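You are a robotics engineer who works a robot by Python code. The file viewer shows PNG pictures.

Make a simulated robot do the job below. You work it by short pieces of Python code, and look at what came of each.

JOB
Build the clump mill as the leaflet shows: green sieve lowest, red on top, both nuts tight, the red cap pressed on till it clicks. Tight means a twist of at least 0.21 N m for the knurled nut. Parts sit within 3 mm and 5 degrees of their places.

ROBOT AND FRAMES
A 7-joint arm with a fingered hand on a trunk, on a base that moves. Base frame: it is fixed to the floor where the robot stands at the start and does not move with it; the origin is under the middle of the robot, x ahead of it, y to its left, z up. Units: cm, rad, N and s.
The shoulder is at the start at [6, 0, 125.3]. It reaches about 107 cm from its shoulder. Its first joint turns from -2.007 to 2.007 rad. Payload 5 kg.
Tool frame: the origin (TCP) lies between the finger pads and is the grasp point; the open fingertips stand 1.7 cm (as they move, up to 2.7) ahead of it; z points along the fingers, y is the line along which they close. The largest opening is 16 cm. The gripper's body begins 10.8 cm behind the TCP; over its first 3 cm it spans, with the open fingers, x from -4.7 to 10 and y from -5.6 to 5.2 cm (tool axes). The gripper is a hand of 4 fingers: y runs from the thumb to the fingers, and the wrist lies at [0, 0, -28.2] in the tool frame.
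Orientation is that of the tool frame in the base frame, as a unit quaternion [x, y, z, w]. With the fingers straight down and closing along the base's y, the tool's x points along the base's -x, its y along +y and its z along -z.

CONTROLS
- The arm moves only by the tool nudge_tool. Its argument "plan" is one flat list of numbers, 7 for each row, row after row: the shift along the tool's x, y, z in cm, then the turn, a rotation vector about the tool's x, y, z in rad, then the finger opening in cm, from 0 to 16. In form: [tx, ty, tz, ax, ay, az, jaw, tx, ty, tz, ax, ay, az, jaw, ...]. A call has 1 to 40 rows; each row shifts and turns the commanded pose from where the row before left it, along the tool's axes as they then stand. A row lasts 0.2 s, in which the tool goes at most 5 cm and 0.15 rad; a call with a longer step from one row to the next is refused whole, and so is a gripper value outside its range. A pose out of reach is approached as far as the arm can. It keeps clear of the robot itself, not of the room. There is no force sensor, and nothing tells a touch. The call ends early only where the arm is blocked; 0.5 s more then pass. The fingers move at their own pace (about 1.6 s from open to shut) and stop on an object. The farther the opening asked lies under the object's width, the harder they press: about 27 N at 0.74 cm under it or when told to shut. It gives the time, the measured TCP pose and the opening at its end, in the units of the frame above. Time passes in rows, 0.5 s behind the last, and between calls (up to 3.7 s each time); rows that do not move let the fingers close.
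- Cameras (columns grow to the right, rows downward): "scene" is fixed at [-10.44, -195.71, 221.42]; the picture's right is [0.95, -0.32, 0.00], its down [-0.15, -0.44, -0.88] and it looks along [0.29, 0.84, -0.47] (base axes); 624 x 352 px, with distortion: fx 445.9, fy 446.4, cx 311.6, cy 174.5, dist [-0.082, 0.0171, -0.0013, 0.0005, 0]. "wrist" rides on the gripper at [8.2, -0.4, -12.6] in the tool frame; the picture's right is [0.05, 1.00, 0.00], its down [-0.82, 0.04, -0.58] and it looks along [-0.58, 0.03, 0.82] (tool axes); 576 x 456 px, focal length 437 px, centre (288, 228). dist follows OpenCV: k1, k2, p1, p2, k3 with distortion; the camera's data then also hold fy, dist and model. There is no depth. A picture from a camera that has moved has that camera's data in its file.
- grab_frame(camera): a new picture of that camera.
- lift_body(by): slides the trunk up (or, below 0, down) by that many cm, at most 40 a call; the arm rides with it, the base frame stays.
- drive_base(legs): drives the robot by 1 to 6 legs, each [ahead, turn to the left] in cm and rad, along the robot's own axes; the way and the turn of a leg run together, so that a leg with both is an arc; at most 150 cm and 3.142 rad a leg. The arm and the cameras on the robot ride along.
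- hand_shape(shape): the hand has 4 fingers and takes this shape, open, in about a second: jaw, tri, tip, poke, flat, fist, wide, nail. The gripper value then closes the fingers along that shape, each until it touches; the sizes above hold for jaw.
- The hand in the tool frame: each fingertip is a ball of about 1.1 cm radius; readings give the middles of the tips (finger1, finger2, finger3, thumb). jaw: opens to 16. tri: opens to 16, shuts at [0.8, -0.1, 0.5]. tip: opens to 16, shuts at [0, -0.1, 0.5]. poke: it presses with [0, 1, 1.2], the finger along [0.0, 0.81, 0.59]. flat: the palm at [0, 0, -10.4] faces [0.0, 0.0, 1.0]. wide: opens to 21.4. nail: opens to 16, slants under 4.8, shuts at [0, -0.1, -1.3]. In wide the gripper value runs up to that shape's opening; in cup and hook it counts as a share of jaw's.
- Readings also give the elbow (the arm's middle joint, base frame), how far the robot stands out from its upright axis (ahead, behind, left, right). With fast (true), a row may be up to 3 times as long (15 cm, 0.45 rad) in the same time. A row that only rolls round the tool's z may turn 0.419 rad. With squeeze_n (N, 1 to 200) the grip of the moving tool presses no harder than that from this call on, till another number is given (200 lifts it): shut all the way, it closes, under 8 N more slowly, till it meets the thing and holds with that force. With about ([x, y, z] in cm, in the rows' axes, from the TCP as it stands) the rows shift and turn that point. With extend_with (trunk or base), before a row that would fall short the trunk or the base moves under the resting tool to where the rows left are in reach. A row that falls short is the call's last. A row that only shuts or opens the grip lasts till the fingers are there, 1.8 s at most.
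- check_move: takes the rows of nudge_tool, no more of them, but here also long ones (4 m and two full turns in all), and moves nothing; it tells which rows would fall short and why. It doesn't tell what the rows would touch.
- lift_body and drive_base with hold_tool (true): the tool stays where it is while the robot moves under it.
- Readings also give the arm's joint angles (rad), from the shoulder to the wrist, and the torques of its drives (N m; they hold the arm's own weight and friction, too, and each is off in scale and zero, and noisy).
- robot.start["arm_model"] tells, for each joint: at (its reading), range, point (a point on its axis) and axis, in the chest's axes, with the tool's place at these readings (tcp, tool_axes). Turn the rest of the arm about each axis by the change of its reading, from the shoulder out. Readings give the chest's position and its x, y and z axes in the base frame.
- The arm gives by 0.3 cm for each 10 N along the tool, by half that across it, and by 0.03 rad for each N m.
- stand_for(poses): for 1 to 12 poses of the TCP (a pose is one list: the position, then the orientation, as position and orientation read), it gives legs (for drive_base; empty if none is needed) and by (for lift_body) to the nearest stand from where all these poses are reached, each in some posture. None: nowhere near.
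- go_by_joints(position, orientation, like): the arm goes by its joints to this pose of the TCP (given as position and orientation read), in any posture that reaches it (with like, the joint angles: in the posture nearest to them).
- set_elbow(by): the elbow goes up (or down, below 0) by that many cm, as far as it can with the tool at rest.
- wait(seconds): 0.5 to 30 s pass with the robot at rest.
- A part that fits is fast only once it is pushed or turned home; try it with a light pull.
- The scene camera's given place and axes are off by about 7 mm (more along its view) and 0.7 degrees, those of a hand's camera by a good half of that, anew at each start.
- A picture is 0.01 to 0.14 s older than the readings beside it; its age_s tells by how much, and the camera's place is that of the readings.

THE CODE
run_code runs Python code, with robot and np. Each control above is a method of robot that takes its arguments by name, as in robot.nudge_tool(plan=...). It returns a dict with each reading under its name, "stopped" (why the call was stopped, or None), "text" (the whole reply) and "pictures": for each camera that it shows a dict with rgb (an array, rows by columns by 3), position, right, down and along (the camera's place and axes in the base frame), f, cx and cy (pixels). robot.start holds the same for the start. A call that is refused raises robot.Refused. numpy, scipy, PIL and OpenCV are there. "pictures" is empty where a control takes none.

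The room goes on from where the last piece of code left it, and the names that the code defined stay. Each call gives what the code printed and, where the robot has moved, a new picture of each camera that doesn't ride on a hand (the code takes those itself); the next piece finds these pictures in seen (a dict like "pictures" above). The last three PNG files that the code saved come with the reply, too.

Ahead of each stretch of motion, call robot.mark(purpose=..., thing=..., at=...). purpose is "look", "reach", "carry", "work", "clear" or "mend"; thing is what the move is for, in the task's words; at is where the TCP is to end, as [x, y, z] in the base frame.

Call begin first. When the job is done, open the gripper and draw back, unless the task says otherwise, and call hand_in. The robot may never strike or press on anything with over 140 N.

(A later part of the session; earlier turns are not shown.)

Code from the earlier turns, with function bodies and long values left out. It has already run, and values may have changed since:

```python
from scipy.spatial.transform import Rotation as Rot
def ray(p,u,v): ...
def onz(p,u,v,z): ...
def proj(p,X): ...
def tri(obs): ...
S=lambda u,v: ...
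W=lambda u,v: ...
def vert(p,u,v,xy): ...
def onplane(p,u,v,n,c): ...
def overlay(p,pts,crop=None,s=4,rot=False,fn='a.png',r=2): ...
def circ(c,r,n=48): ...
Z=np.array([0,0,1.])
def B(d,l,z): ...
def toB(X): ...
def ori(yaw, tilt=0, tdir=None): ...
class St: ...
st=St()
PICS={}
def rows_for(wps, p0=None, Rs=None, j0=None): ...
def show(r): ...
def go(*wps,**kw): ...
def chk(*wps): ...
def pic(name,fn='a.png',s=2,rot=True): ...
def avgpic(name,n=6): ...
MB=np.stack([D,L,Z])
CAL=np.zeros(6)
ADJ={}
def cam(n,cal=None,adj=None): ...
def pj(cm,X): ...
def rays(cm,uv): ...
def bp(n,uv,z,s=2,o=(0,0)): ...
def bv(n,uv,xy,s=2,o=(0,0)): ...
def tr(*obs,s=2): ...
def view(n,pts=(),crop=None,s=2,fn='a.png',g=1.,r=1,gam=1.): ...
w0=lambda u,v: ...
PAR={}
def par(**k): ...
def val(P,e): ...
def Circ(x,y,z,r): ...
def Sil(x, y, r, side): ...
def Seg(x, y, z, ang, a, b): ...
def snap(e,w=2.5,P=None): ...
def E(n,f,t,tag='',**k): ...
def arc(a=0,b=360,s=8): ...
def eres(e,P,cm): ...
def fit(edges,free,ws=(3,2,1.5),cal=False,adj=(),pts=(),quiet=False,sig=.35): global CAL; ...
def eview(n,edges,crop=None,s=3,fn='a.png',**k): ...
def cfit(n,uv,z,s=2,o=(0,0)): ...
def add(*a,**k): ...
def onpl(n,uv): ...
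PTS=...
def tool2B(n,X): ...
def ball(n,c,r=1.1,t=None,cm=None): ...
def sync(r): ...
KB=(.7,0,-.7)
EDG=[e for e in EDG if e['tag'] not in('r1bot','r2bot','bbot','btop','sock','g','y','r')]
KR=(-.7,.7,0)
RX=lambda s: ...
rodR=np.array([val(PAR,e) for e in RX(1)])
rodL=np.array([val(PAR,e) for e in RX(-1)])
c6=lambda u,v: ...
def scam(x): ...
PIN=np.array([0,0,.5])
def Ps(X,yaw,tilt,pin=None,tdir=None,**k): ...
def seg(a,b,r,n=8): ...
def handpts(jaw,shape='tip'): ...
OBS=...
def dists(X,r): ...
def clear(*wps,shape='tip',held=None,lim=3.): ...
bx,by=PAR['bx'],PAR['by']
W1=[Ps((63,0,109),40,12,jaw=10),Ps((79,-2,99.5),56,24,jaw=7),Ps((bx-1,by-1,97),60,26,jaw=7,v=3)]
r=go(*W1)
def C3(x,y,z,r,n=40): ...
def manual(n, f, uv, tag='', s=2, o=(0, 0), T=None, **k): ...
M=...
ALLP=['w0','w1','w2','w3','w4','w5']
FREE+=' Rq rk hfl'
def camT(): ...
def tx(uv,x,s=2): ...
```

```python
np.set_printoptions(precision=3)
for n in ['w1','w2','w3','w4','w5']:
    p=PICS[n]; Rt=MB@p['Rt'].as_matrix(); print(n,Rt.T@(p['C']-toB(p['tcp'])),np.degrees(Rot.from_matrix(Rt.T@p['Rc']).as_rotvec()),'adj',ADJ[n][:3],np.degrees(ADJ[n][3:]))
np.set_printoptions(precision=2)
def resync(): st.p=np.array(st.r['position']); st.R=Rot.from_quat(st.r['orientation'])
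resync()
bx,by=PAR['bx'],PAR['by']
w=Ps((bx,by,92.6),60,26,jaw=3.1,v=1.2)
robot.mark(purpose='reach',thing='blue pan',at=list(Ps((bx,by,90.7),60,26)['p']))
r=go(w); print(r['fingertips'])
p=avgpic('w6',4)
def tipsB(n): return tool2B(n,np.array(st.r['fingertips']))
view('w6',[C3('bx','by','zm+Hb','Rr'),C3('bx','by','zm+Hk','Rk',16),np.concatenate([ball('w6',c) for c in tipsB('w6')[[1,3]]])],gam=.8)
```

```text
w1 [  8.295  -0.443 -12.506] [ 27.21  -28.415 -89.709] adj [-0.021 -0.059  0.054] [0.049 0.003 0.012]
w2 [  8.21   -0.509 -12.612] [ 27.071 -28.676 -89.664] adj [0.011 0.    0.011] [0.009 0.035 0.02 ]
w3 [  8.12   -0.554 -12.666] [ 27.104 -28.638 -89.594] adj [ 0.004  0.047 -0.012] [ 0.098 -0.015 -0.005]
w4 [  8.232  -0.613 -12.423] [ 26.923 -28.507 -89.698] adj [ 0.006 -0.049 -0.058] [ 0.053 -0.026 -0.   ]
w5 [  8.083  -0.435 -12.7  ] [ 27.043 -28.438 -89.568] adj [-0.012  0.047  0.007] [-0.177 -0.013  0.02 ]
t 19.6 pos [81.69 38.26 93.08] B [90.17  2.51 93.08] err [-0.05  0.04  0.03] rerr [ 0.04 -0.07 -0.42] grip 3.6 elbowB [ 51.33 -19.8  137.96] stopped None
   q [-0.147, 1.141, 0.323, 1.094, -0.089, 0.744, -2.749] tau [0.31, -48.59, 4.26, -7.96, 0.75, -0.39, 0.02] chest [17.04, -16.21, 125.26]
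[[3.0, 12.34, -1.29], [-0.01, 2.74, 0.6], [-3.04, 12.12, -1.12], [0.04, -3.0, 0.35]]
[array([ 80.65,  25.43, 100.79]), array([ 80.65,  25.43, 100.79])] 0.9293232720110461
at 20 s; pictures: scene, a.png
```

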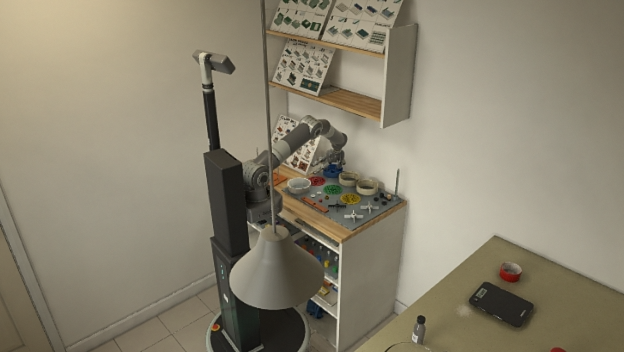

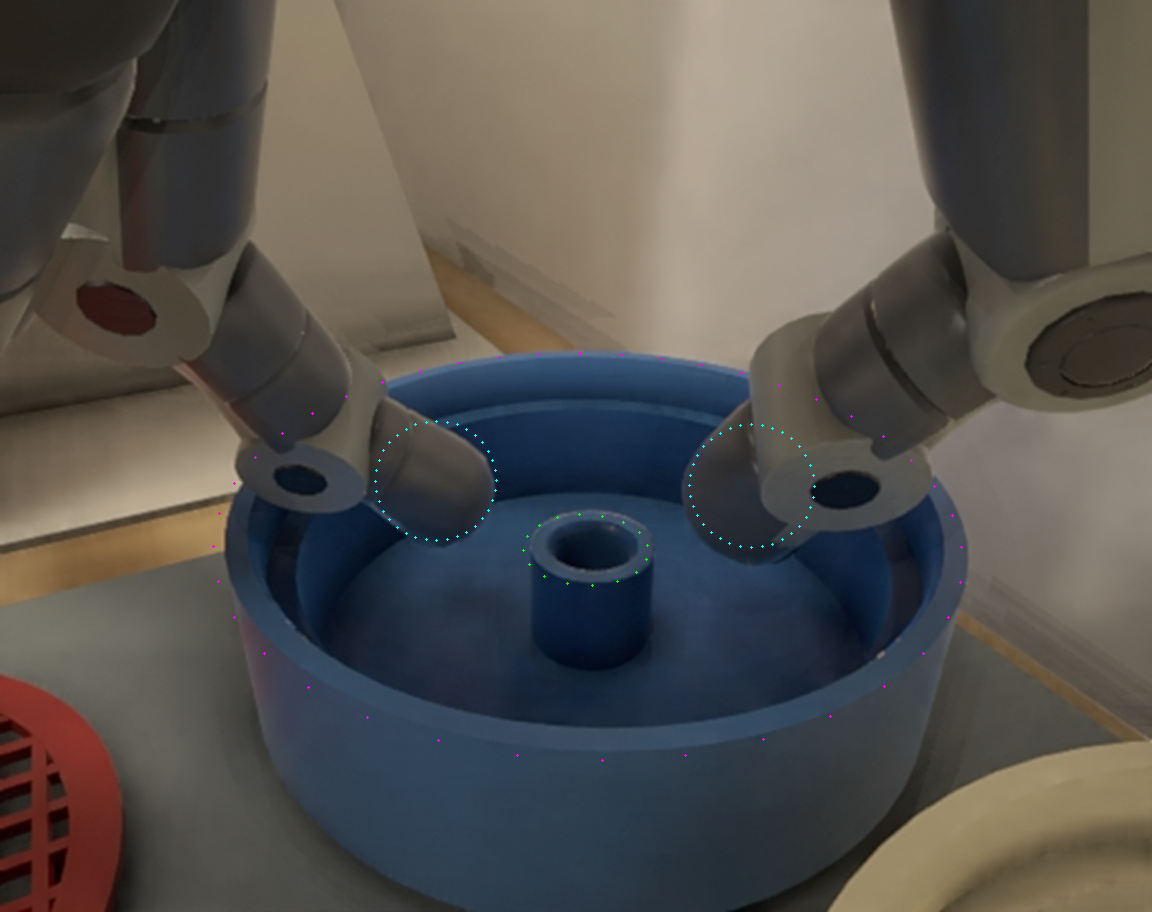

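```python
def mounts():
    t=[];R=[]
    for n,p in PICS.items():
        if 'tcp' in p and 'C' in p:
            Rt=MB@p['Rt'].as_matrix(); C=p.get('C0',p['C']); Rc=p.get('Rc0',p['Rc']); t.append(Rt.T@(C-toB(p['tcp']))); R.append(Rt.T@Rc)
    return np.mean(t,0),Rot.from_matrix(R).mean().as_matrix(),np.std(t,0)
MT,MR,sd=mounts(); print(MT,sd)
def fuse(n):
    cam(n); p=PICS[n]
    if 'C0' not in p: p['C0']=p['C'];p['Rc0']=p['Rc']
    Rt=MB@p['Rt'].as_matrix(); C2=toB(p['tcp'])+Rt@MT
    p['C']=(p['C0']+C2)/2; p['Rc']=Rot.from_matrix([p['Rc0'],Rt@MR]).mean().as_matrix()
def toolpose(n):
    # best estimate of the tool in the bench frame at picture n
    C,Rc=cam(n,np.zeros(6)); Rt=Rc@MR.T; return C-Rt@MT,Rt
def tool2B(n,X): t,Rt=toolpose(n); return t+np.array(X)@Rt.T
def B2tool(n,X): t,Rt=toolpose(n); return (np.array(X)-t)@Rt
def camT(): return MT+MR@CAL[:3],MR@Rot.from_rotvec(CAL[3:]).as_matrix()
for n in ['w1','w2','w3','w4','w5','w6']: fuse(n)
add('w6',Circ('bx','by','zm+Hb','Rr'),np.r_[arc(40,85,5),arc(-45,-25,5),arc(140,160,5)],'btop',key=KB)
add('w6',Circ('bx','by','zm+Hb','Rq'),arc(190,290,5),'bq',key=(.5,.6,.6))
add('w6',Circ('bx','by','zm+Hk','Rk'),arc(180,300,15),'sock',key=(-.5,-.5,-.6)); add('w6',Circ('bx','by','zm+Hk','rk'),arc(180,300,15),'sockin',key=(.5,.5,.6))
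add('w6',Circ('bx','by','zm+hfl','Rk'),arc(180,300,15),'sockbot',key=(.5,.5,.6))
add('w6',Circ('rx','ry','zm+ts','Rs'),arc(-5,45,5),'r',key=KR)
add('w6',Circ('r1x','r1y','zm+Hr','Rr'),arc(65,110,4),'r1top',key=(-.7,-.6,-.2))
ALLP.append('w6')
for e in EDG[-7:]: snap(e,6)
fit(EDG,FREE,ws=(0,2,1.5),cal=True,adj=ALLP,pts=PTS)
eview('w6',EDG,None,2,'a.png',gam=.8)
print('finger',tx([(116,307),(300,480)],1.2),'thumb',tx([(1105,345),(845,489)],1.4))
print('socket in tool',B2tool('w6',[PAR['bx'],PAR['by'],PAR['zm']+PAR['Hk']]))
print({n:ADJ[n][:3] for n in ALLP})
```

```text
[  8.18  -0.51 -12.58] [0.07 0.06 0.09]
zm=88.788(0.17) Rr=6.395(0.01) Hr=4.039(0.04) Rs=5.789(0.01) Rh=1.427(0.01) rh=0.690(0.00) Hh=1.264(0.02) bx=90.387(0.08) by=2.717(0.09) Hb=3.778(0.03) Rk=1.185(0.01) Hk=2.394(0.03) r1x=90.551(0.09) r1y=-11.756(0.11) r2x=90.707(0.09) r2y=-26.222(0.13) gx=76.082(0.08) gy=-11.933(0.10) yx=76.244(0.09) yy=-26.401(0.12) rx=75.920(0.07) ry=2.533(0.09) mx=57.107(0.08) my=26.309(0.08) ma=-80.599(0.08) Ro=6.438(0.02) Ri=6.019(0.03) zr=89.575(0.18) zp=88.864(0.18) hs=8.623(0.02) rrod=0.385(0.00) zrod=106.985(0.17) pl=10.001(0.02) pw=6.966(0.02) ax=56.409(0.09) ay=-17.425(0.10) aa=-89.321(0.09) rah=0.438(0.01) rac=0.759(0.01) ta=0.702(0.09) lx0=83.290(0.54) ly0=42.657(0.27) lz0=99.590(0.42) lx1=83.421(0.38) ly1=34.821(0.14) lz1=99.671(0.35) lx2=83.650(0.31) ly2=26.565(0.09) lz2=99.702(0.32) lx3=83.736(0.29) ly3=18.394(0.08) lz3=99.810(0.32) lx4=79.261(0.37) ly4=42.765(0.24) lz4=92.260(0.45) lx5=79.774(0.32) ly5=34.737(0.14) lz5=93.516(0.39) lx6=79.518(0.27) ly6=26.499(0.09) lz6=92.571(0.38) lx7=79.322(0.26) ly7=18.546(0.08) lz7=92.298(0.37) px0=64.431(0.18) py0=-27.953(0.14) pz0=90.245(0.30) px1=63.590(0.18) py1=-41.185(0.18) pz1=90.495(0.28) px2=86.151(0.39) py2=-37.620(0.20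) pz2=89.721(0.37) px3=91.680(0.48) py3=-37.009(0.21) pz3=90.383(0.40) hf=0.427(0.03) ts=0.243(0.03) Rq=5.963(0.01) rk=0.803(0.01) hfl=0.333(0.03)
CAL [-0.26  0.33 -0.53] [-0.02 -0.17  0.57] sd [0.1  0.14 0.13] [0.05 0.07 0.06]
w1/r1top:21/21,0.17 w1/r2top:21/21,0.17 w1/hole:18/18,0.13 w1/hole:18/18,0.23 w1/hole:18/18,0.12 w3/hole:18/18,0.11 w1/hub:18/18,0.10 w1/hub:12/12,0.18 w3/hub:11/11,0.18 w3/ro:18/18,0.19 w3/ri:18/18,0.14 w3/rod:16/16,0.13 w3/rod:16/16,0.14 w3/rodtop:7/7,0.21 w1/ah:12/12,0.03 w3/pl:20/20,0.15 w3/pl:10/10,0.19 w3/rod:16/16,0.18 w3/rod:16/16,0.11 w3/rodtop:7/7,0.34 w1/ah:12/12,0.11 w3/pl:20/20,0.24 w3/pl:10/10,0.21 w1/ac:18/18,0.13 w0/ah:12/12,0.19 w1/r1bot:16/16,0.11 w1/r2bot:16/16,0.07 w1/btop:17/17,0.11 w1/bbot:13/13,0.17 w3/btop:12/13,0.14 w3/bbot:13/13,0.12 w1/sock:9/9,0.18 w3/sock:9/9,0.11 w1/g:23/23,0.07 w1/y:23/23,0.12 w1/g:18/18,0.07 w1/y:18/18,0.09 w1/r:13/13,0.06 w1/r:9/9,0.05 w3/r:9/9,0.07 w3/r:8/8,0.09 w4/r:9/11,0.04 w4/r:9/9,0.09 w4/hole:18/18,0.10 w4/ri:18/18,0.20 w4/rod:16/16,0.21 w4/rod:10/10,0.17 w4/rod:16/16,0.16 w4/rod:9/10,0.27 w4/rodtop:7/7,0.29 w4/pl:19/20,0.11 w4/pl:18/20,0.16 w5/btop:26/32,0.14 w5/bq:21/21,0.24 w5/sock:9/9,0.09 w5/sockin:9/9,0.14 w5/sockbot:9/9,0.09 w5/r:14/14,0.07 w5/r1top:8/9,0.09 w6/btop:17/20,0.18 w6/bq:21/21,0.20 w6/sock:9/9,0.11 w6/sockin:9/9,0.17 w6/sockbot:9/9,0.24 w6/r:11/11,0.08 w6/r1top:11/12,0.13
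finger [[ 1.2   5.87 -5.  ]
 [ 1.2   4.58 -1.17]] thumb [[ 1.4  -6.22 -5.  ]
 [ 1.4  -3.93 -1.72]]
socket in tool [ 0.52 -0.12  1.82]
{'w0': array([ 0.  ,  0.02, -0.02]), 'w1': array([-0.01, -0.03,  0.06]), 'w2': array([-0.  , -0.01,  0.  ]), 'w3': array([-0.01, -0.  , -0.04]), 'w4': array([ 0.02, -0.01, -0.02]), 'w5': array([0.03, 0.01, 0.03]), 'w6': array([-0.04,  0.03, -0.02])}
at 20 s; pictures: a.png
```

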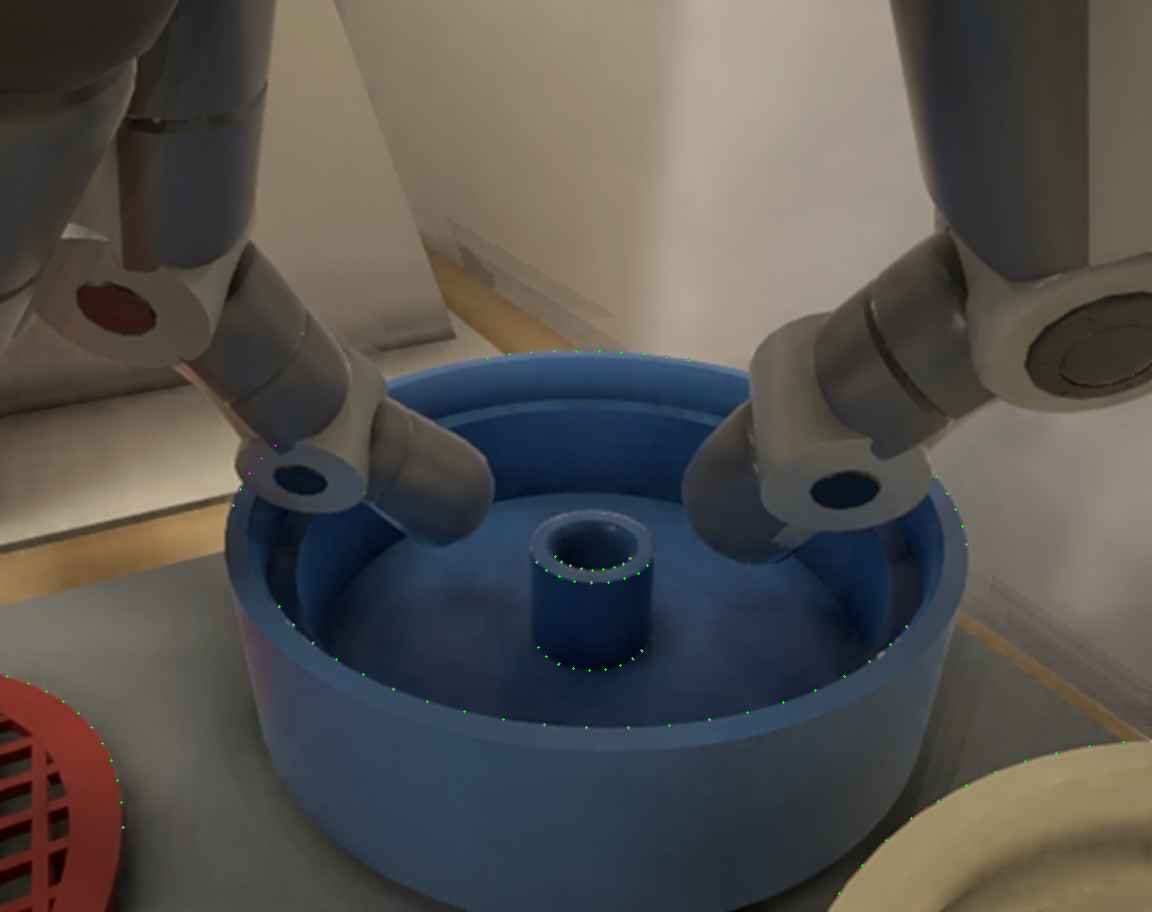

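```python
def syncpic(n):
    t,Rt=toolpose(n); st.p=t@MB; st.R=Rot.from_matrix(MB.T@Rt)
syncpic('w6')
bx,by=PAR['bx'],PAR['by']
g=Ps((bx,by,90.7),60,26,pin=np.array([0,.1,.5]),jaw=3.0,v=.8)
r=go(g); print(r['fingertips'])
r=go(dict(jaw=0),squeeze_n=22); print(r['fingertips'])
def snapn(n,k=3):
    avgpic(n,k); fuse(n); PICS[n]['tips']=np.array(st.r['fingertips']); return PICS[n]
snapn('w7'); view('w7',[C3('bx','by','zm+Hb','Rr'),C3('bx','by','zm+Hk','Rk',16),np.concatenate([ball('w7',c) for c in tipsB('w7')[[1,3]]])],gam=.8)
```

```text
t 20.7 pos [81.94 38.28 91.4 ] B [90.41  2.43 91.4 ] err [ 0.06 -0.02  0.25] rerr [ 0.12 -0.1   0.07] grip 2.91 elbowB [ 51.98 -19.69 136.58] stopped None
   q [-0.145, 1.18, 0.328, 1.065, -0.096, 0.738, -2.761] tau [0.11, -45.72, 3.63, -7.71, 0.51, -0.25, 0.0] chest [17.02, -16.22, 125.26]
[[3.0, 12.34, -1.29], [0.02, 2.58, 0.7], [-2.96, 12.11, -1.13], [-0.09, -2.68, 0.39]]
t 21.6 pos [81.98 38.28 91.4 ] B [90.44  2.42 91.4 ] err [ 0.1  -0.02  0.25] rerr [ 0.02 -0.04  0.17] grip 1.9 elbowB [ 52.06 -19.73 136.82] stopped None
   q [-0.145, 1.18, 0.328, 1.065, -0.096, 0.738, -2.763] tau [0.29, -44.6, 4.02, -7.18, 0.69, 0.1, 0.03] chest [17.03, -16.21, 125.25]
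[[3.0, 12.17, -1.23], [-0.01, 2.2, 0.7], [-3.02, 11.97, -1.05], [0.05, -2.12, 0.37]]
[array([81.04, 25.46, 99.04]), array([81.04, 25.46, 99.04])] 7.681009888726446
at 22 s; pictures: scene, a.png
```

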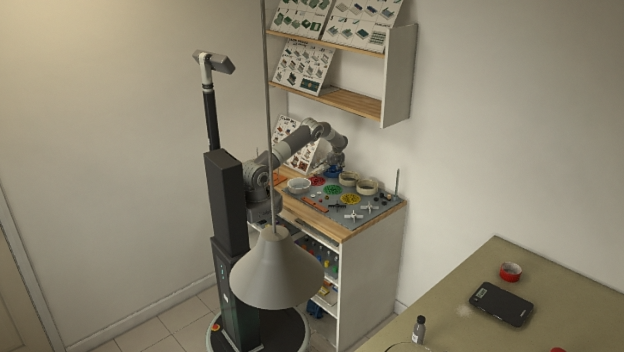

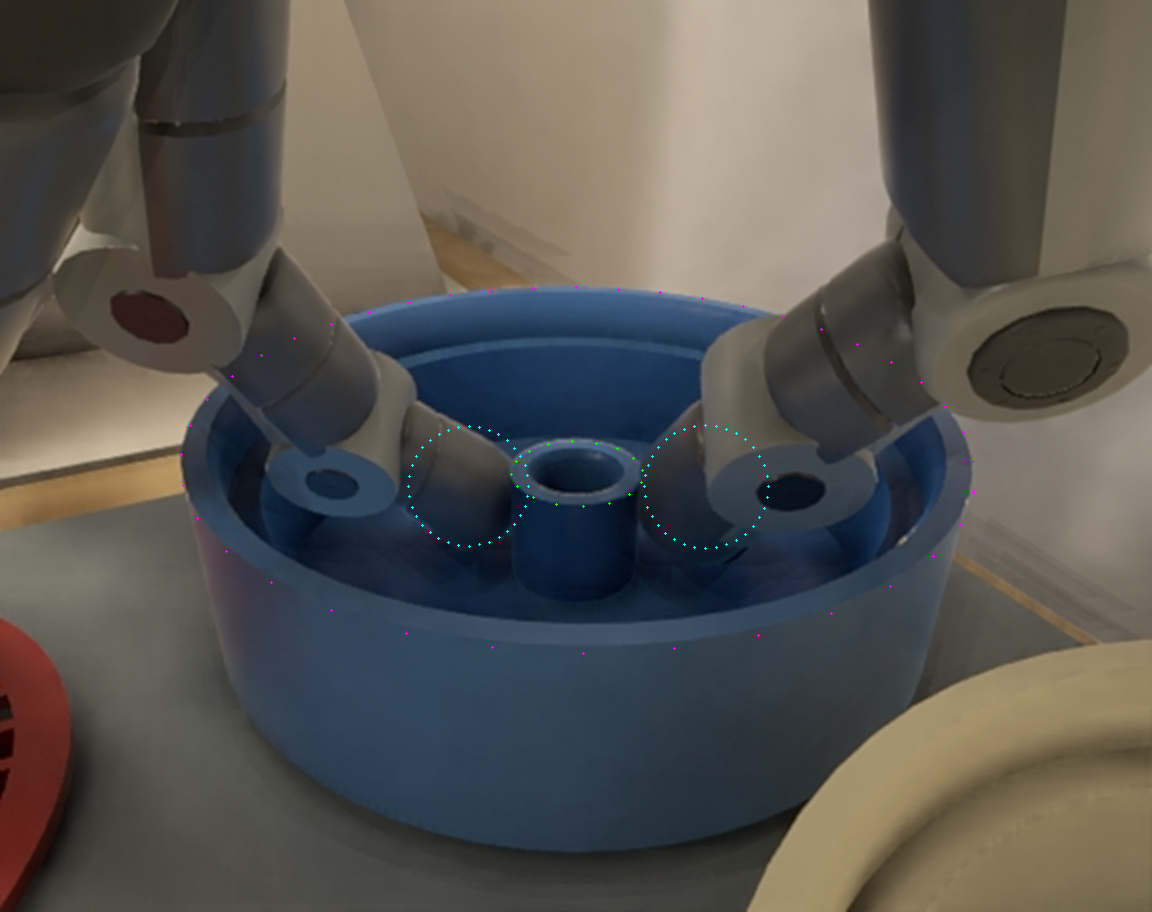

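```python
print('finger',tx([(150,316),(332,484)],1.2),'thumb',tx([(1050,358),(791,492)],1.4))
print('finger7',tx([(42,283),(206,468)],1.2),'thumb 7',tx([(1165,335),(938,489)],1.4))
print('finger16',tx([(44,447)],1.2),'thumb 16',tx([(1135,335),(1150,497)],1.4))
def handpts(jaw,shape='tip'):
    P=[];h=jaw/2; I=lambda *v:np.interp(jaw,[1.9,3.4,7,16],v)
    def fin(x):
        a,b,c,d=[x,5.05,-10.4],[x,I(5.5,5.87,6.8,7.0),-5.05],[x,I(4.15,4.58,6.15,8.6),-1.2],[x,h+1.1,.62]
        return seg(a,b,1.25)+seg(b,c,1.2)+seg(c,d,1.1,4)
    P+=fin(0)
    for x in(3,-3): P+= seg([x,5.05,-10.4],[x,12.3,-1.25],1.2,16) if shape=='tip' else fin(x)
    a,b,c,d=[0,-4.4,-10.4],[0,-I(5.8,6.22,7.,6.7),-5.],[0,-I(3.35,3.93,5.45,8.6),-1.7],[0,-h-1.25,.37]
    P+=seg(a,b,1.45)+seg(b,c,1.4)+seg(c,d,1.3,4)
    for x in np.linspace(-4,4,7):
        for y in np.linspace(-4.7,4.7,8):
            for z in(-11.4,-13.5,-15.7): P.append((x,y,z,1.))
    P+=seg([7.5,-2,-13.5],[7.5,2,-13.5],2.6,3)+seg([0,0,-19],[0,0,-24],4.6,4)+[(0,0,-28.2,6.5)]
    return np.array(P)
def updrods():
    global rodR,rodL,MX,MY
    rodR=np.array([val(PAR,e) for e in RX(1)]); rodL=np.array([val(PAR,e) for e in RX(-1)]); MX,MY=PAR['mx'],PAR['my']
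    OBS['rodR']=('v',*rodR,107,.39); OBS['rodL']=('v',*rodL,107,.39)
updrods()
def static(w,jaw,shape='tip',keys=('rodL','rodR')):
    H=handpts(jaw,shape); d=dists(toB(w['p']+w['R'].apply(H[:,:3])),H[:,3]); return {k:round(float(d[k]),2) for k in keys}
for th in(26,34):
  for ps in(10,14,18,22,26): print(th,ps,static(Ps((MX,MY,91),9.4+ps,th),2),static(Ps((MX,MY,91),9.4+ps,th),3.2))
```

```text
finger [[ 1.2   5.5  -4.86]
 [ 1.2   4.08 -1.08]] thumb [[ 1.4  -5.68 -4.75]
 [ 1.4  -3.15 -1.59]]
finger7 [[ 1.2   6.62 -5.39]
 [ 1.2   6.01 -1.43]] thumb 7 [[ 1.4  -6.82 -5.2 ]
 [ 1.4  -5.29 -1.8 ]]
finger16 [[ 1.2   8.41 -1.88]] thumb 16 [[ 1.4  -6.48 -5.18]
 [ 1.4  -8.42 -1.76]]
26 10 {'rodL': -0.11, 'rodR': 0.98} {'rodL': -0.11, 'rodR': 0.66}
26 14 {'rodL': 0.45, 'rodR': 0.72} {'rodL': 0.45, 'rodR': 0.39}
26 18 {'rodL': 1.04, 'rodR': 0.55} {'rodL': 1.04, 'rodR': 0.21}
26 22 {'rodL': 1.64, 'rodR': 0.48} {'rodL': 1.64, 'rodR': 0.17}
26 26 {'rodL': 2.24, 'rodR': 0.52} {'rodL': 2.24, 'rodR': 0.26}
34 10 {'rodL': 0.6, 'rodR': 1.26} {'rodL': 0.6, 'rodR': 0.97}
34 14 {'rodL': 1.15, 'rodR': 0.88} {'rodL': 1.15, 'rodR': 0.57}
34 18 {'rodL': 1.73, 'rodR': 0.57} {'rodL': 1.73, 'rodR': 0.24}
34 22 {'rodL': 2.3, 'rodR': 0.33} {'rodL': 2.3, 'rodR': -0.0}
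34 26 {'rodL': 2.89, 'rodR': 0.21} {'rodL': 2.89, 'rodR': -0.1}
at 22 s; pictures: none, as the robot has not moved
```

```python
def heldcyl(w_or_n,c,r,z0,z1):
    X=np.r_[circ([c[0],c[1],z0],r,24),circ([c[0],c[1],z1],r,24),[[c[0],c[1],z0]]]; return np.c_[B2tool(w_or_n,X),np.zeros(len(X))]
HP=heldcyl('w7',(bx,by),6.4,88.8,92.6)
W=[Ps((bx-.2,by,95.5),60,26,v=2,blend=1),Ps((77,0,101),50,26,v=3.5),Ps((62,5,111),32,26),Ps((MX,MY,111),24.5,26,blend=1),Ps((MX,MY,104),24.5,26,v=2.5)]
clear(*W,held=HP)
```

```text
20 rows, reach 71.0 {'rodR': (1.4, 19), 'rodL': (1.6, 19), 'mat': (2.9, 0), 'leaflet': (1.3, 0), 'held-rodR': (1.6, 16), 'held-rodL': (1.6, 18), 'held-ring1': (2.1, 0), 'held-wall': (2.4, 0), 'held-mat': (2.0, 0)} every row is in reach
at 22 s; pictures: scene
```

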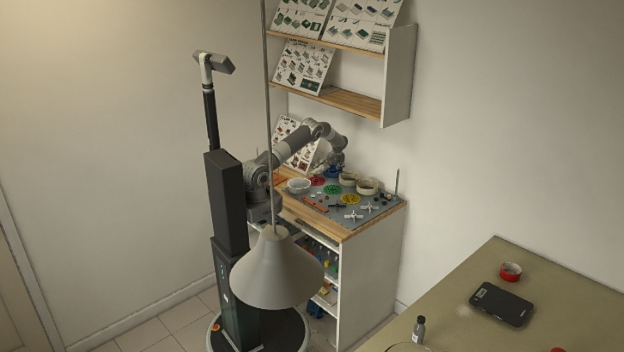

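```python
robot.mark(purpose='carry',thing='blue pan',at=list(Ps((MX,MY,91),24.5,26)['p']))
r=go(*W); print(r['fingertips'])
snapn('w8')
def rodpts(): return np.array([[*xy,z] for xy in(rodR,rodL) for z in np.linspace(PAR['zp'],PAR['zrod'],19)])
view('w8',[tool2B('w8',HP[:,:3]),C3('mx','my','zr','Ri'),rodpts()],gam=.8)
```

```text
t 26.1 pos [ 41.65  46.49 104.79] B [ 56.73  26.03 104.79] err [-0.08 -0.25  0.34] rerr [0.45 0.11 0.32] grip 1.87 elbowB [ 25.33  -0.59 155.87] stopped None
   q [-1.286, 0.559, -0.274, 1.862, -0.344, 0.398, -0.922] tau [2.13, -34.97, -4.35, -7.71, -0.21, -0.62, 0.11] chest [17.01, -16.21, 125.23]
[[3.03, 9.76, 0.32], [-0.03, 2.01, 0.62], [-3.01, 9.78, 0.3], [0.05, -2.12, 0.37]]
[array([ 33.43,  36.69, 112.22]), array([ 33.43,  36.69, 112.22])] 6.320115791504223
at 26 s; pictures: scene, a.png
```

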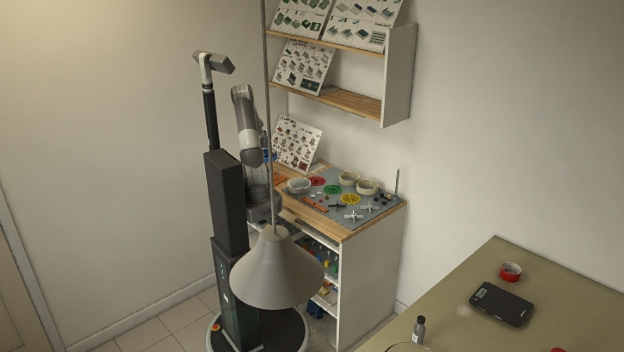

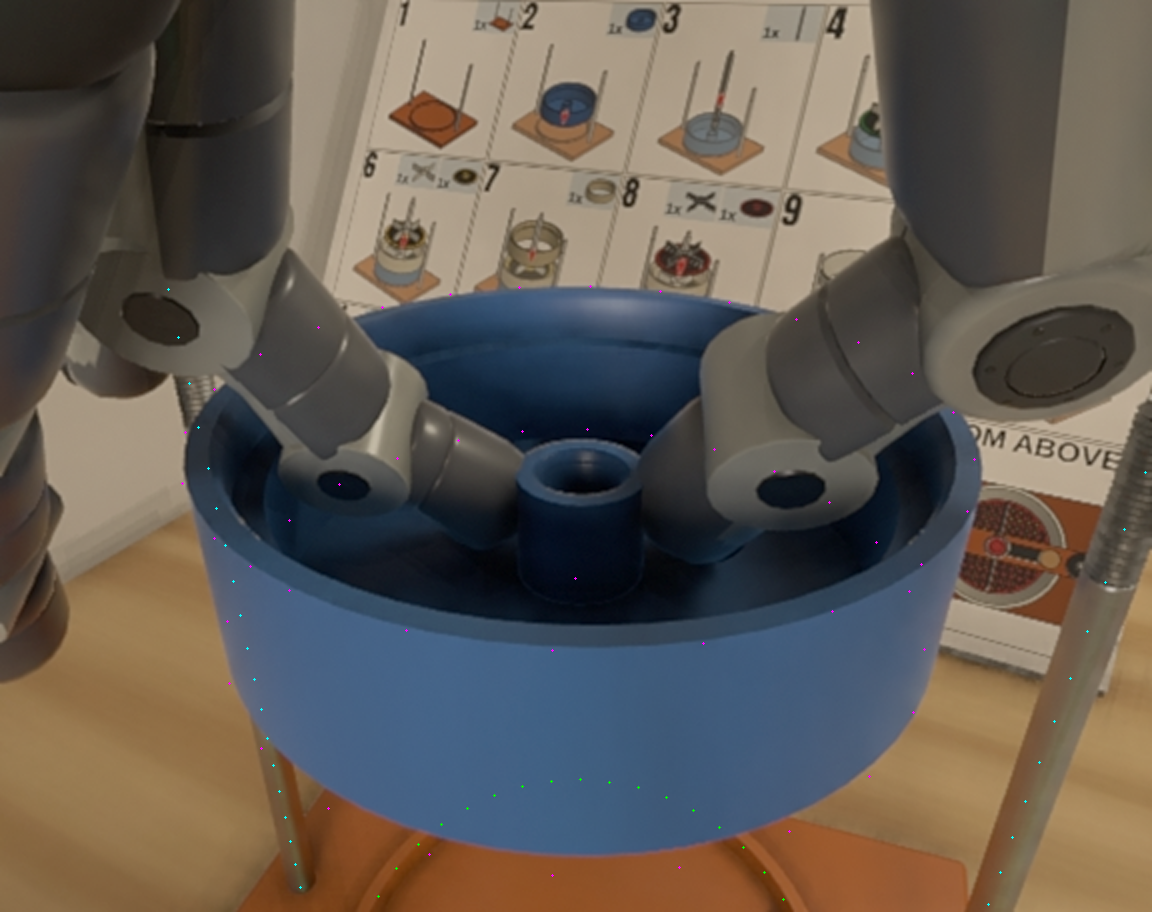

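```python
g=robot.grab_frame(camera='wrist'); print(g['text'])
view('w8',[rodpts(),np.concatenate([ball('w8',c) for c in tipsB('w8')[[0,2]]])],(0,100,200,360),4,'a.png',gam=.6)
print(B2tool('w8',[[*rodL,107],[*rodL,104],[*rodR,107]]))
```

```text
taken
[[-3.4   8.34 -0.83]
 [-2.06  8.32  1.86]
 [ 0.68 -8.29 -2.95]]
at 26 s; pictures: a.png
```

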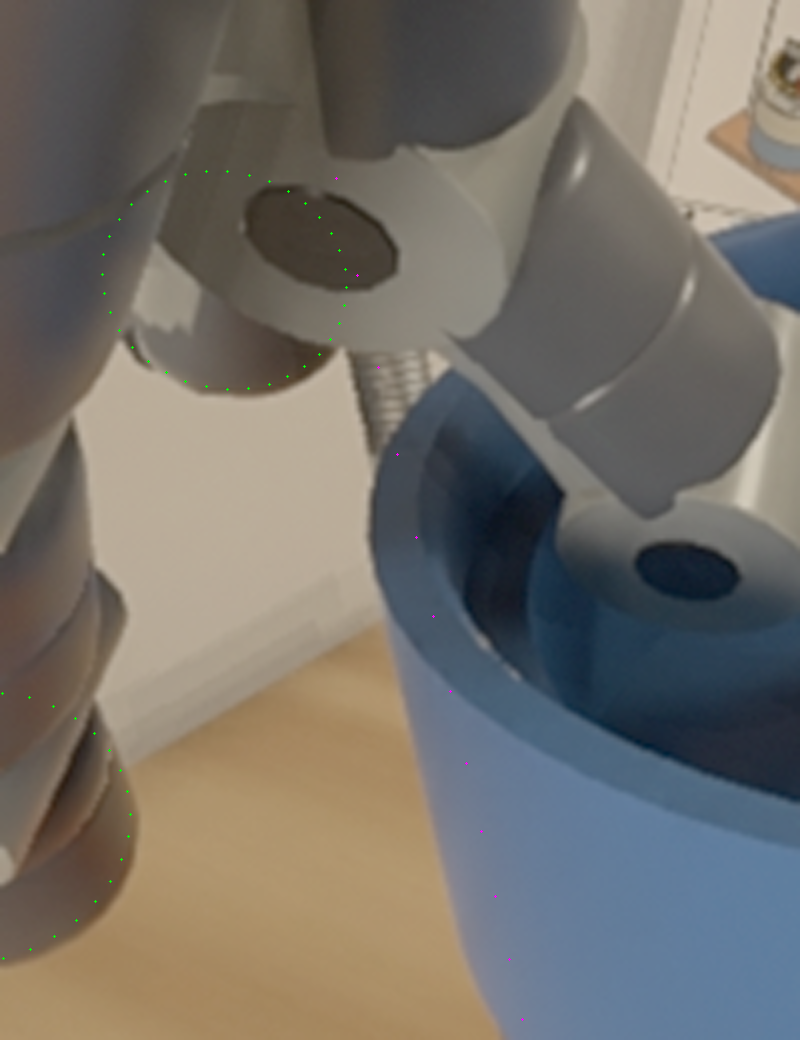

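```python
def frame(P,k):
    return np.array([P[k+'x'],P[k+'y'],P[k+'z']]),Rot.from_rotvec(np.radians([P[k+'a'],P[k+'b'],0])).as_matrix()
def HC(k,h,r):
    def f(P,t,C):
        c,R=frame(P,k); a=np.radians(t); rr=val(P,r); return c+np.stack([rr*np.cos(a),rr*np.sin(a),val(P,h)+0*a],1)@R.T
    return f
def HS(k,r,side):
    def f(P,t,C):
        c,R=frame(P,k); d=((c-C)@R)[:2]; n=np.linalg.norm(d); rr=val(P,r); a=np.arctan2(d[1],d[0])+side*(np.pi/2+np.arcsin(rr/n))
        return c+np.stack([rr*np.cos(a)+0*t,rr*np.sin(a)+0*t,t],1)@R.T
    return f
def hpar(k,X,a=0,b=0,sa=5): par(**{k+'x':X[0],k+'y':X[1],k+'z':X[2],k+'a':(a,sa),k+'b':(b,sa)}); return ' '.join(k+c for c in 'xyzab')
def ALLFIT(ws=(0,1.5)): fit(EDG,FREE,ws=ws,cal=True,adj=ALLP,pts=PTS,quiet=True); updrods(); print('CAL',CAL[:3],np.degrees(CAL[3:]),{k:round(PAR[k],2) for k in 'zm zp zr zrod mx my ma hs'.split()})
n0=len(EDG)
for sd in(1,-1): add('w8',Sil(*RX(1),'rrod',sd),np.arange(97.5,103.2,.4),'rod'); add('w8',Sil(*RX(-1),'rrod',sd),np.arange(89.5,95,.5),'rod')
add('w8',Circ('mx','my','zr','Ri'),np.r_[arc(-35,-15,4),arc(65,85,4)],'ri',key=(.8,.5,.2))
add('w8',Seg('mx','my','zp','ma',(5,'pw'),(9.5,'pw')),np.linspace(0,1,10),'pl')
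for e in EDG[n0:]: snap(e,5)
ALLP.append('w8'); ALLFIT((0,2,1.5))
fr=hpar('h',tool2B('w8',HP[-1,:3]))
HE=[E('w8',HC('h','Hb','Rr'),np.r_[arc(5,45,4),arc(-60,-40,4),arc(100,125,4)],'top',key=KB),E('w8',HC('h','Hb','Rq'),arc(150,260,5),'q',key=(.5,.6,.6)),E('w8',HC('h','hf','Rr'),arc(135,270,5),'bot',key=KB),E('w8',HC('h','Hk','Rk'),arc(140,270,12),'sock',key=(-.5,-.5,-.6))]
fit(HE,fr,ws=(6,3,1.5)); eview('w8',EDG+HE,None,2,'a.png',gam=.8)
print('pan in tool',B2tool('w8',frame(PAR,'h')[0]),'adj',ADJ['w8'][:3])
SPARE=[12.3,-1.25]
_hp=handpts
def handpts(jaw,shape='tip'):
    H=_hp(jaw,shape)
    if shape=='tip':
        for x in(3,-3): H=np.r_[H,seg([x,5.05,-10.4],[x,7.4,-5.4],1.25)+seg([x,7.4,-5.4],[x,9.2,-1.95],1.2)+seg([x,9.2,-1.95],[x,9.78,.3],1.1,4)]
        H=np.r_[H,[(0,0,-28.2,6.5)]]
    return H
for ps in(15,20,24,28,32): print(ps,static(Ps((MX,MY,91),9.4+ps,26),2),static(Ps((MX,MY,91),9.4+ps,26),3.))
```

```text
CAL [-0.25  0.32 -0.54] [ 0.01 -0.18  0.58] {'zm': 88.82, 'zp': 88.93, 'zr': 89.66, 'zrod': 107.02, 'mx': 57.11, 'my': 26.3, 'ma': -80.64, 'hs': 8.62}
hx=56.821(0.00) hy=26.353(0.00) hz=102.164(0.00) ha=0.309(0.05) hb=-0.037(0.03)
w8/top:15/24,0.17 w8/q:23/23,0.37 w8/bot:27/28,0.14 w8/sock:11/11,0.10
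pan in tool [0.99 0.12 2.32] adj [-0.01  0.04  0.01]
15 {'rodL': -0.55, 'rodR': 0.66} {'rodL': -0.55, 'rodR': 0.38}
20 {'rodL': 0.14, 'rodR': 0.49} {'rodL': 0.14, 'rodR': 0.22}
24 {'rodL': 0.62, 'rodR': 0.48} {'rodL': 0.62, 'rodR': 0.24}
28 {'rodL': 1.12, 'rodR': 0.53} {'rodL': 1.12, 'rodR': 0.33}
32 {'rodL': 1.67, 'rodR': 0.54} {'rodL': 1.67, 'rodR': 0.4}
at 26 s; pictures: a.png
```

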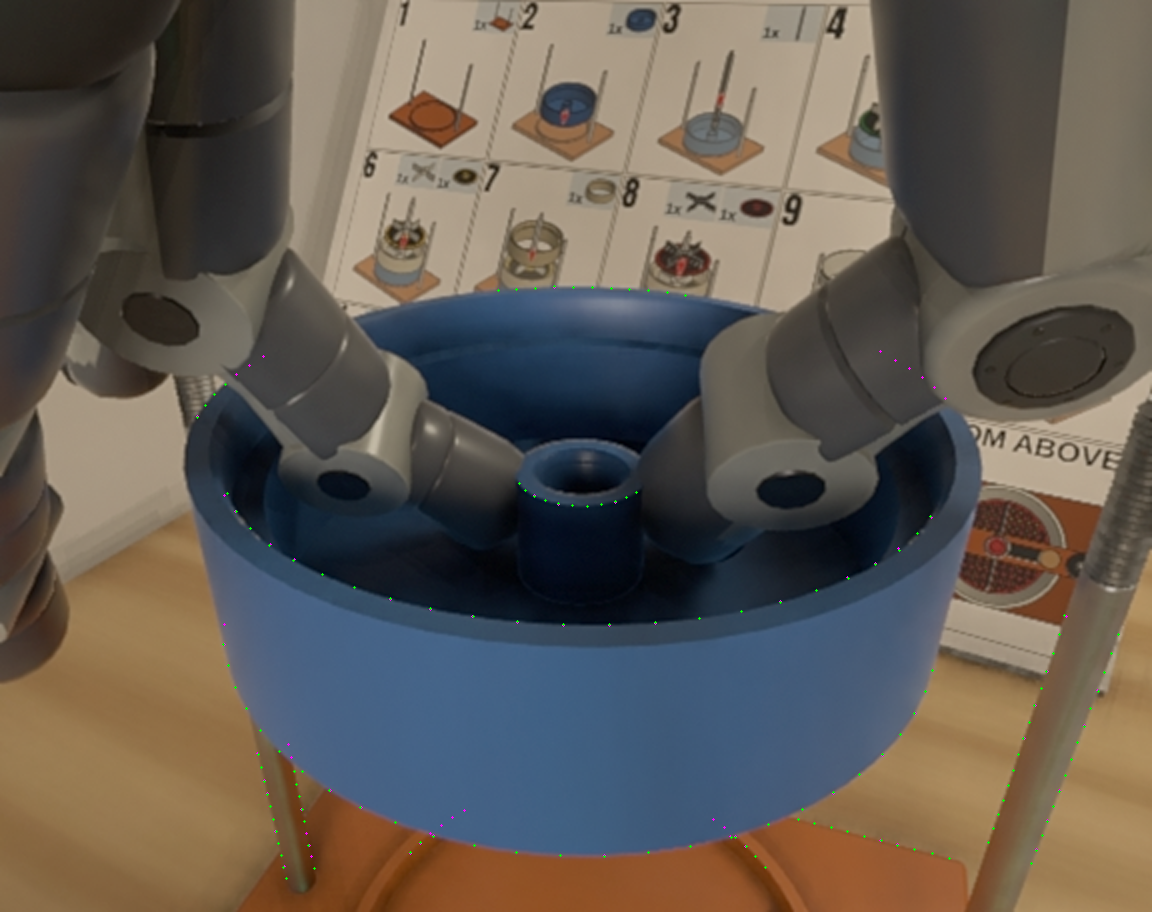

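```python
def inhand(n,k='h'):
    c,R=frame(PAR,k); t,Rt=toolpose(n); return Rt.T@(c-t),Rt.T@R[:,2]
def Pp(ih,X,yaw,tilt,level=True,**k):
    # tool pose that puts the held part's reference point at X, its axis upright
    R=ori(23.5+yaw,tilt)
    if level:
        a=R.apply(ih[1]); v=np.cross(a,Z); R=Rot.from_rotvec(v/max(np.linalg.norm(v),1e-9)*np.arctan2(np.linalg.norm(v),a@Z))*R
    return dict(p=B(*X)-R.apply(ih[0]),R=R,**k)
IH=inhand('w8'); print(IH)
syncpic('w8')
W=[Pp(IH,(MX,MY,102.1),37.5,26,w=.09,blend=0),Pp(IH,(MX,MY,90.8),37.5,26,v=2.)]
r=go(*W); print(r['fingertips'])
snapn('w9')
view('w9',[tool2B('w9',HP[:,:3]),C3('mx','my','zr','Ri'),C3('mx','my','zr','Ro'),rodpts()],gam=.8)
```

```text
(array([0.99, 0.12, 2.32]), array([-0.44,  0.  , -0.9 ]))
t 28.3 pos [42.01 46.76 93.36] B [57.17 26.13 93.36] err [0.09 0.05 0.04] rerr [-0.41  0.12 -0.24] grip 1.87 elbowB [ 30.85   2.39 150.77] stopped None
   q [-1.131, 0.754, -0.147, 1.876, -0.3, 0.096, -1.038] tau [0.19, -39.53, -1.87, -6.75, -0.05, -0.79, -0.03] chest [17.04, -16.18, 125.23]
[[3.03, 9.76, 0.32], [-0.03, 2.01, 0.62], [-3.01, 9.45, 0.51], [0.05, -2.12, 0.37]]
[array([ 36.09,  35.25, 101.08]), array([ 36.09,  35.25, 101.08])] 0.980318997725796
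at 28 s; pictures: scene, a.png
```

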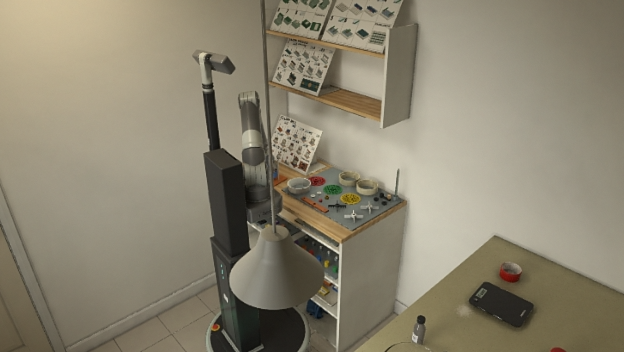

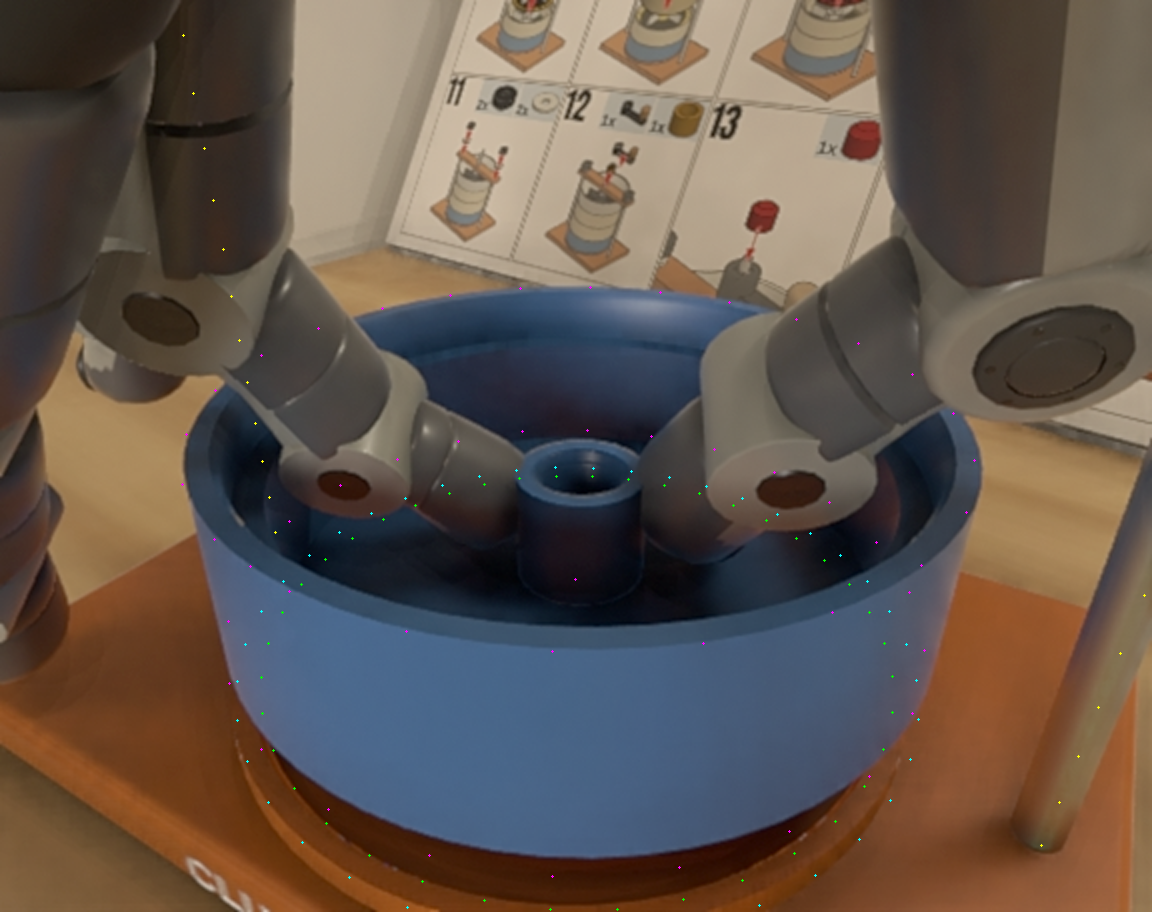

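```python
view('w9',[C3('mx','my','zr','Ri',90),C3('mx','my','zr','Ro',90),C3('mx','my','zr-.3','Ri',90),C3('mx','my','zr-.3','Ro',90)],(90,330,330,456),5,'b.png',gam=.6)
view('w9',[C3('mx','my','zr','Ri',90),C3('mx','my','zr','Ro',90),C3('mx','my','zr-.3','Ri',90),C3('mx','my','zr-.3','Ro',90),circ([*rodR,PAR['zp']],.385,16)],(330,330,576,456),5,'c.png',gam=.6)
```

```text
at 28 s; pictures: b.png, c.png
```

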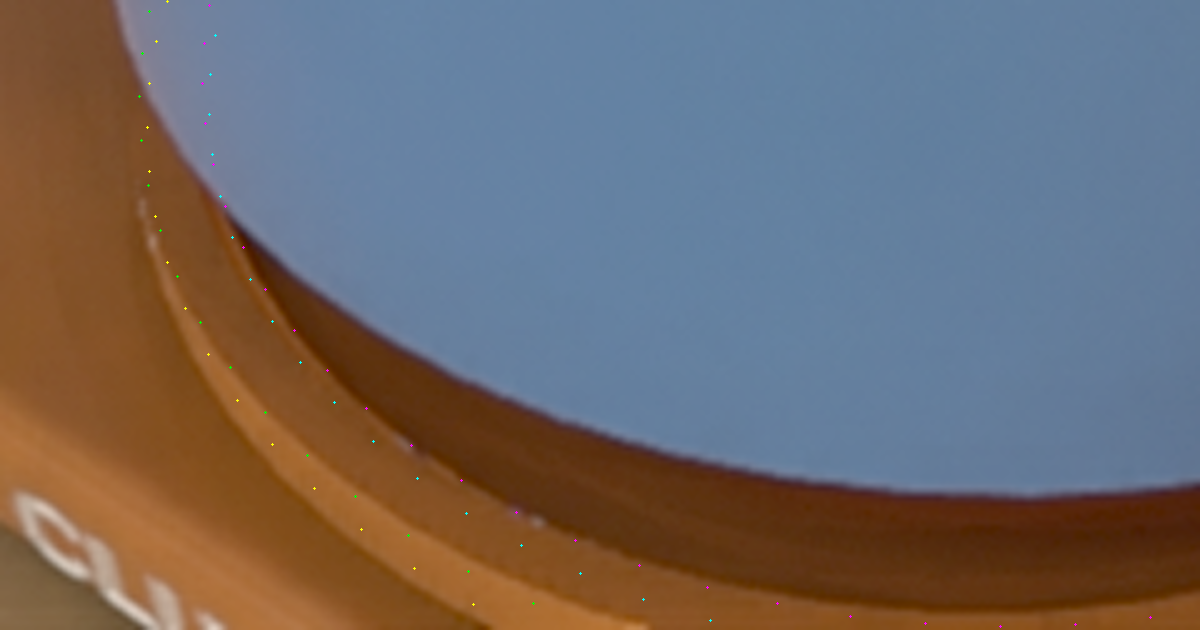

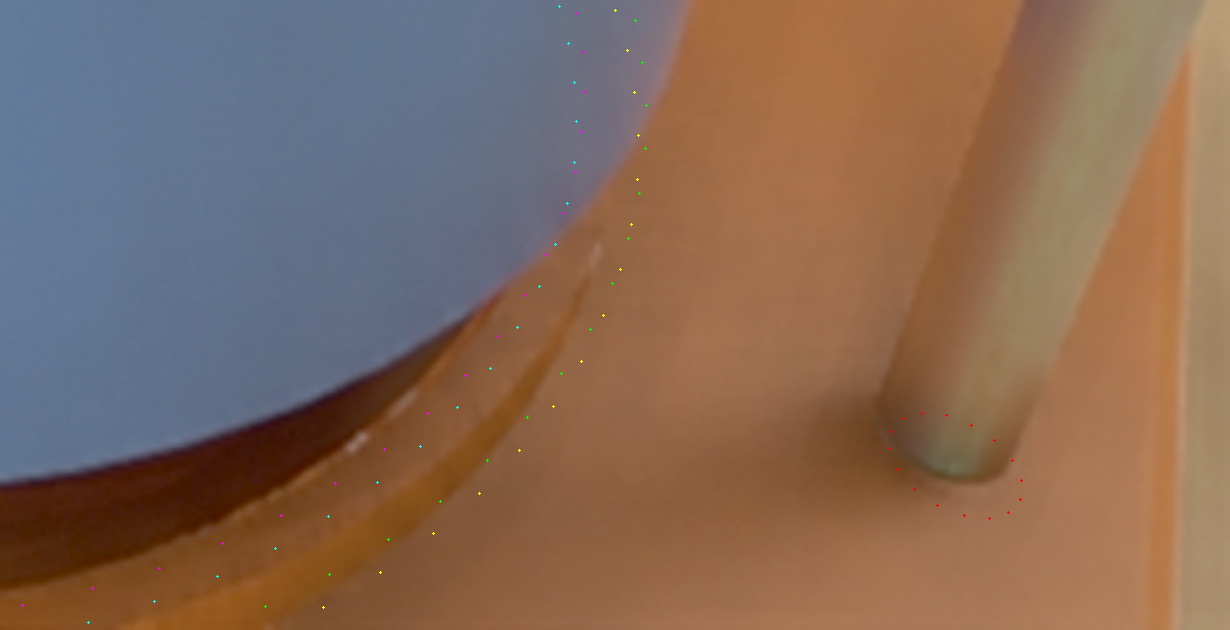

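```python
par(zq=89.22); FREE+=' zq'
n0=len(EDG)
for sd in(1,-1): add('w9',Sil(*RX(1),'rrod',sd),np.arange(90,95,.4),'rod')
add('w9',Circ(*RX(1),'zq','rrod'),arc(150,250,15),'rodbase',key=(.8,.2,-.3))
add('w9',Circ('mx','my','zr','Ro'),arc(150,190,3),'ro',key=(.8,.5,.1)); add('w9',Circ('mx','my','zr','Ro'),arc(245,285,3),'ro',key=(-.3,-.5,-.8))
add('w9',Circ('mx','my','zq','Ro'),arc(150,185,3),'rob',key=(-.8,-.5,-.1)); add('w9',Circ('mx','my','zq','Ro'),arc(250,285,3),'rob',key=(.3,.5,.8))
add('w9',Circ('mx','my','zr-.05','Ri-.05'),arc(160,270,4),'ri',key=(.8,.5,.2))
for e in EDG[n0:]: snap(e,7)
ALLP.append('w9'); ALLFIT((0,2.5,1.5)); print(PAR['zq'],PAR['Ro'],PAR['Ri'],{n:ADJ[n][:3] for n in ALLP})
fr=hpar('h',tool2B('w9',IH[0]))
HE=[E('w9',HC('h','Hb','Rr'),np.r_[arc(18,58,4),arc(-45,-30,4),arc(115,135,4)],'top',key=KB),E('w9',HC('h','Hb','Rq'),arc(163,273,5),'q',key=(.5,.6,.6)),E('w9',HC('h','hf','Rr'),arc(148,283,5),'bot',key=KB),E('w9',HC('h','Hk','Rk'),arc(153,283,12),'sock',key=(-.5,-.5,-.6))]
fit(HE,fr,ws=(6,3,1.5)); eview('w9',EDG+HE,(90,200,576,456),2,'a.png',gam=.8)
print(inhand('w9'),MX,MY)
```

```text
CAL [-0.23  0.36 -0.59] [ 0.03 -0.17  0.6 ] {'zm': 88.8, 'zp': 88.98, 'zr': 89.67, 'zrod': 107.04, 'mx': 57.06, 'my': 26.29, 'ma': -80.68, 'hs': 8.61}
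89.13778496273228 6.4025783880962805 6.02054355026152 {'w0': array([ 0.01,  0.02, -0.01]), 'w1': array([-0.01, -0.02,  0.05]), 'w2': array([ 0.01, -0.02,  0.01]), 'w3': array([-0.01, -0.01, -0.03]), 'w4': array([-0.02, -0.01, -0.03]), 'w5': array([ 0.03, -0.01,  0.03]), 'w6': array([-0.04,  0.01, -0.02]), 'w8': array([-0.04,  0.02,  0.  ]), 'w9': array([ 0.07,  0.04, -0.01])}
hx=57.097(0.01) hy=26.120(0.01) hz=90.794(0.01) ha=-0.447(0.05) hb=0.237(0.04)
w9/top:15/21,0.38 w9/q:22/23,0.29 w9/bot:27/28,0.40 w9/sock:11/11,0.05
(array([1.08, 0.08, 2.27]), array([-0.44,  0.  , -0.9 ])) 57.05531676801857 26.288185217848085
at 28 s; pictures: a.png
```

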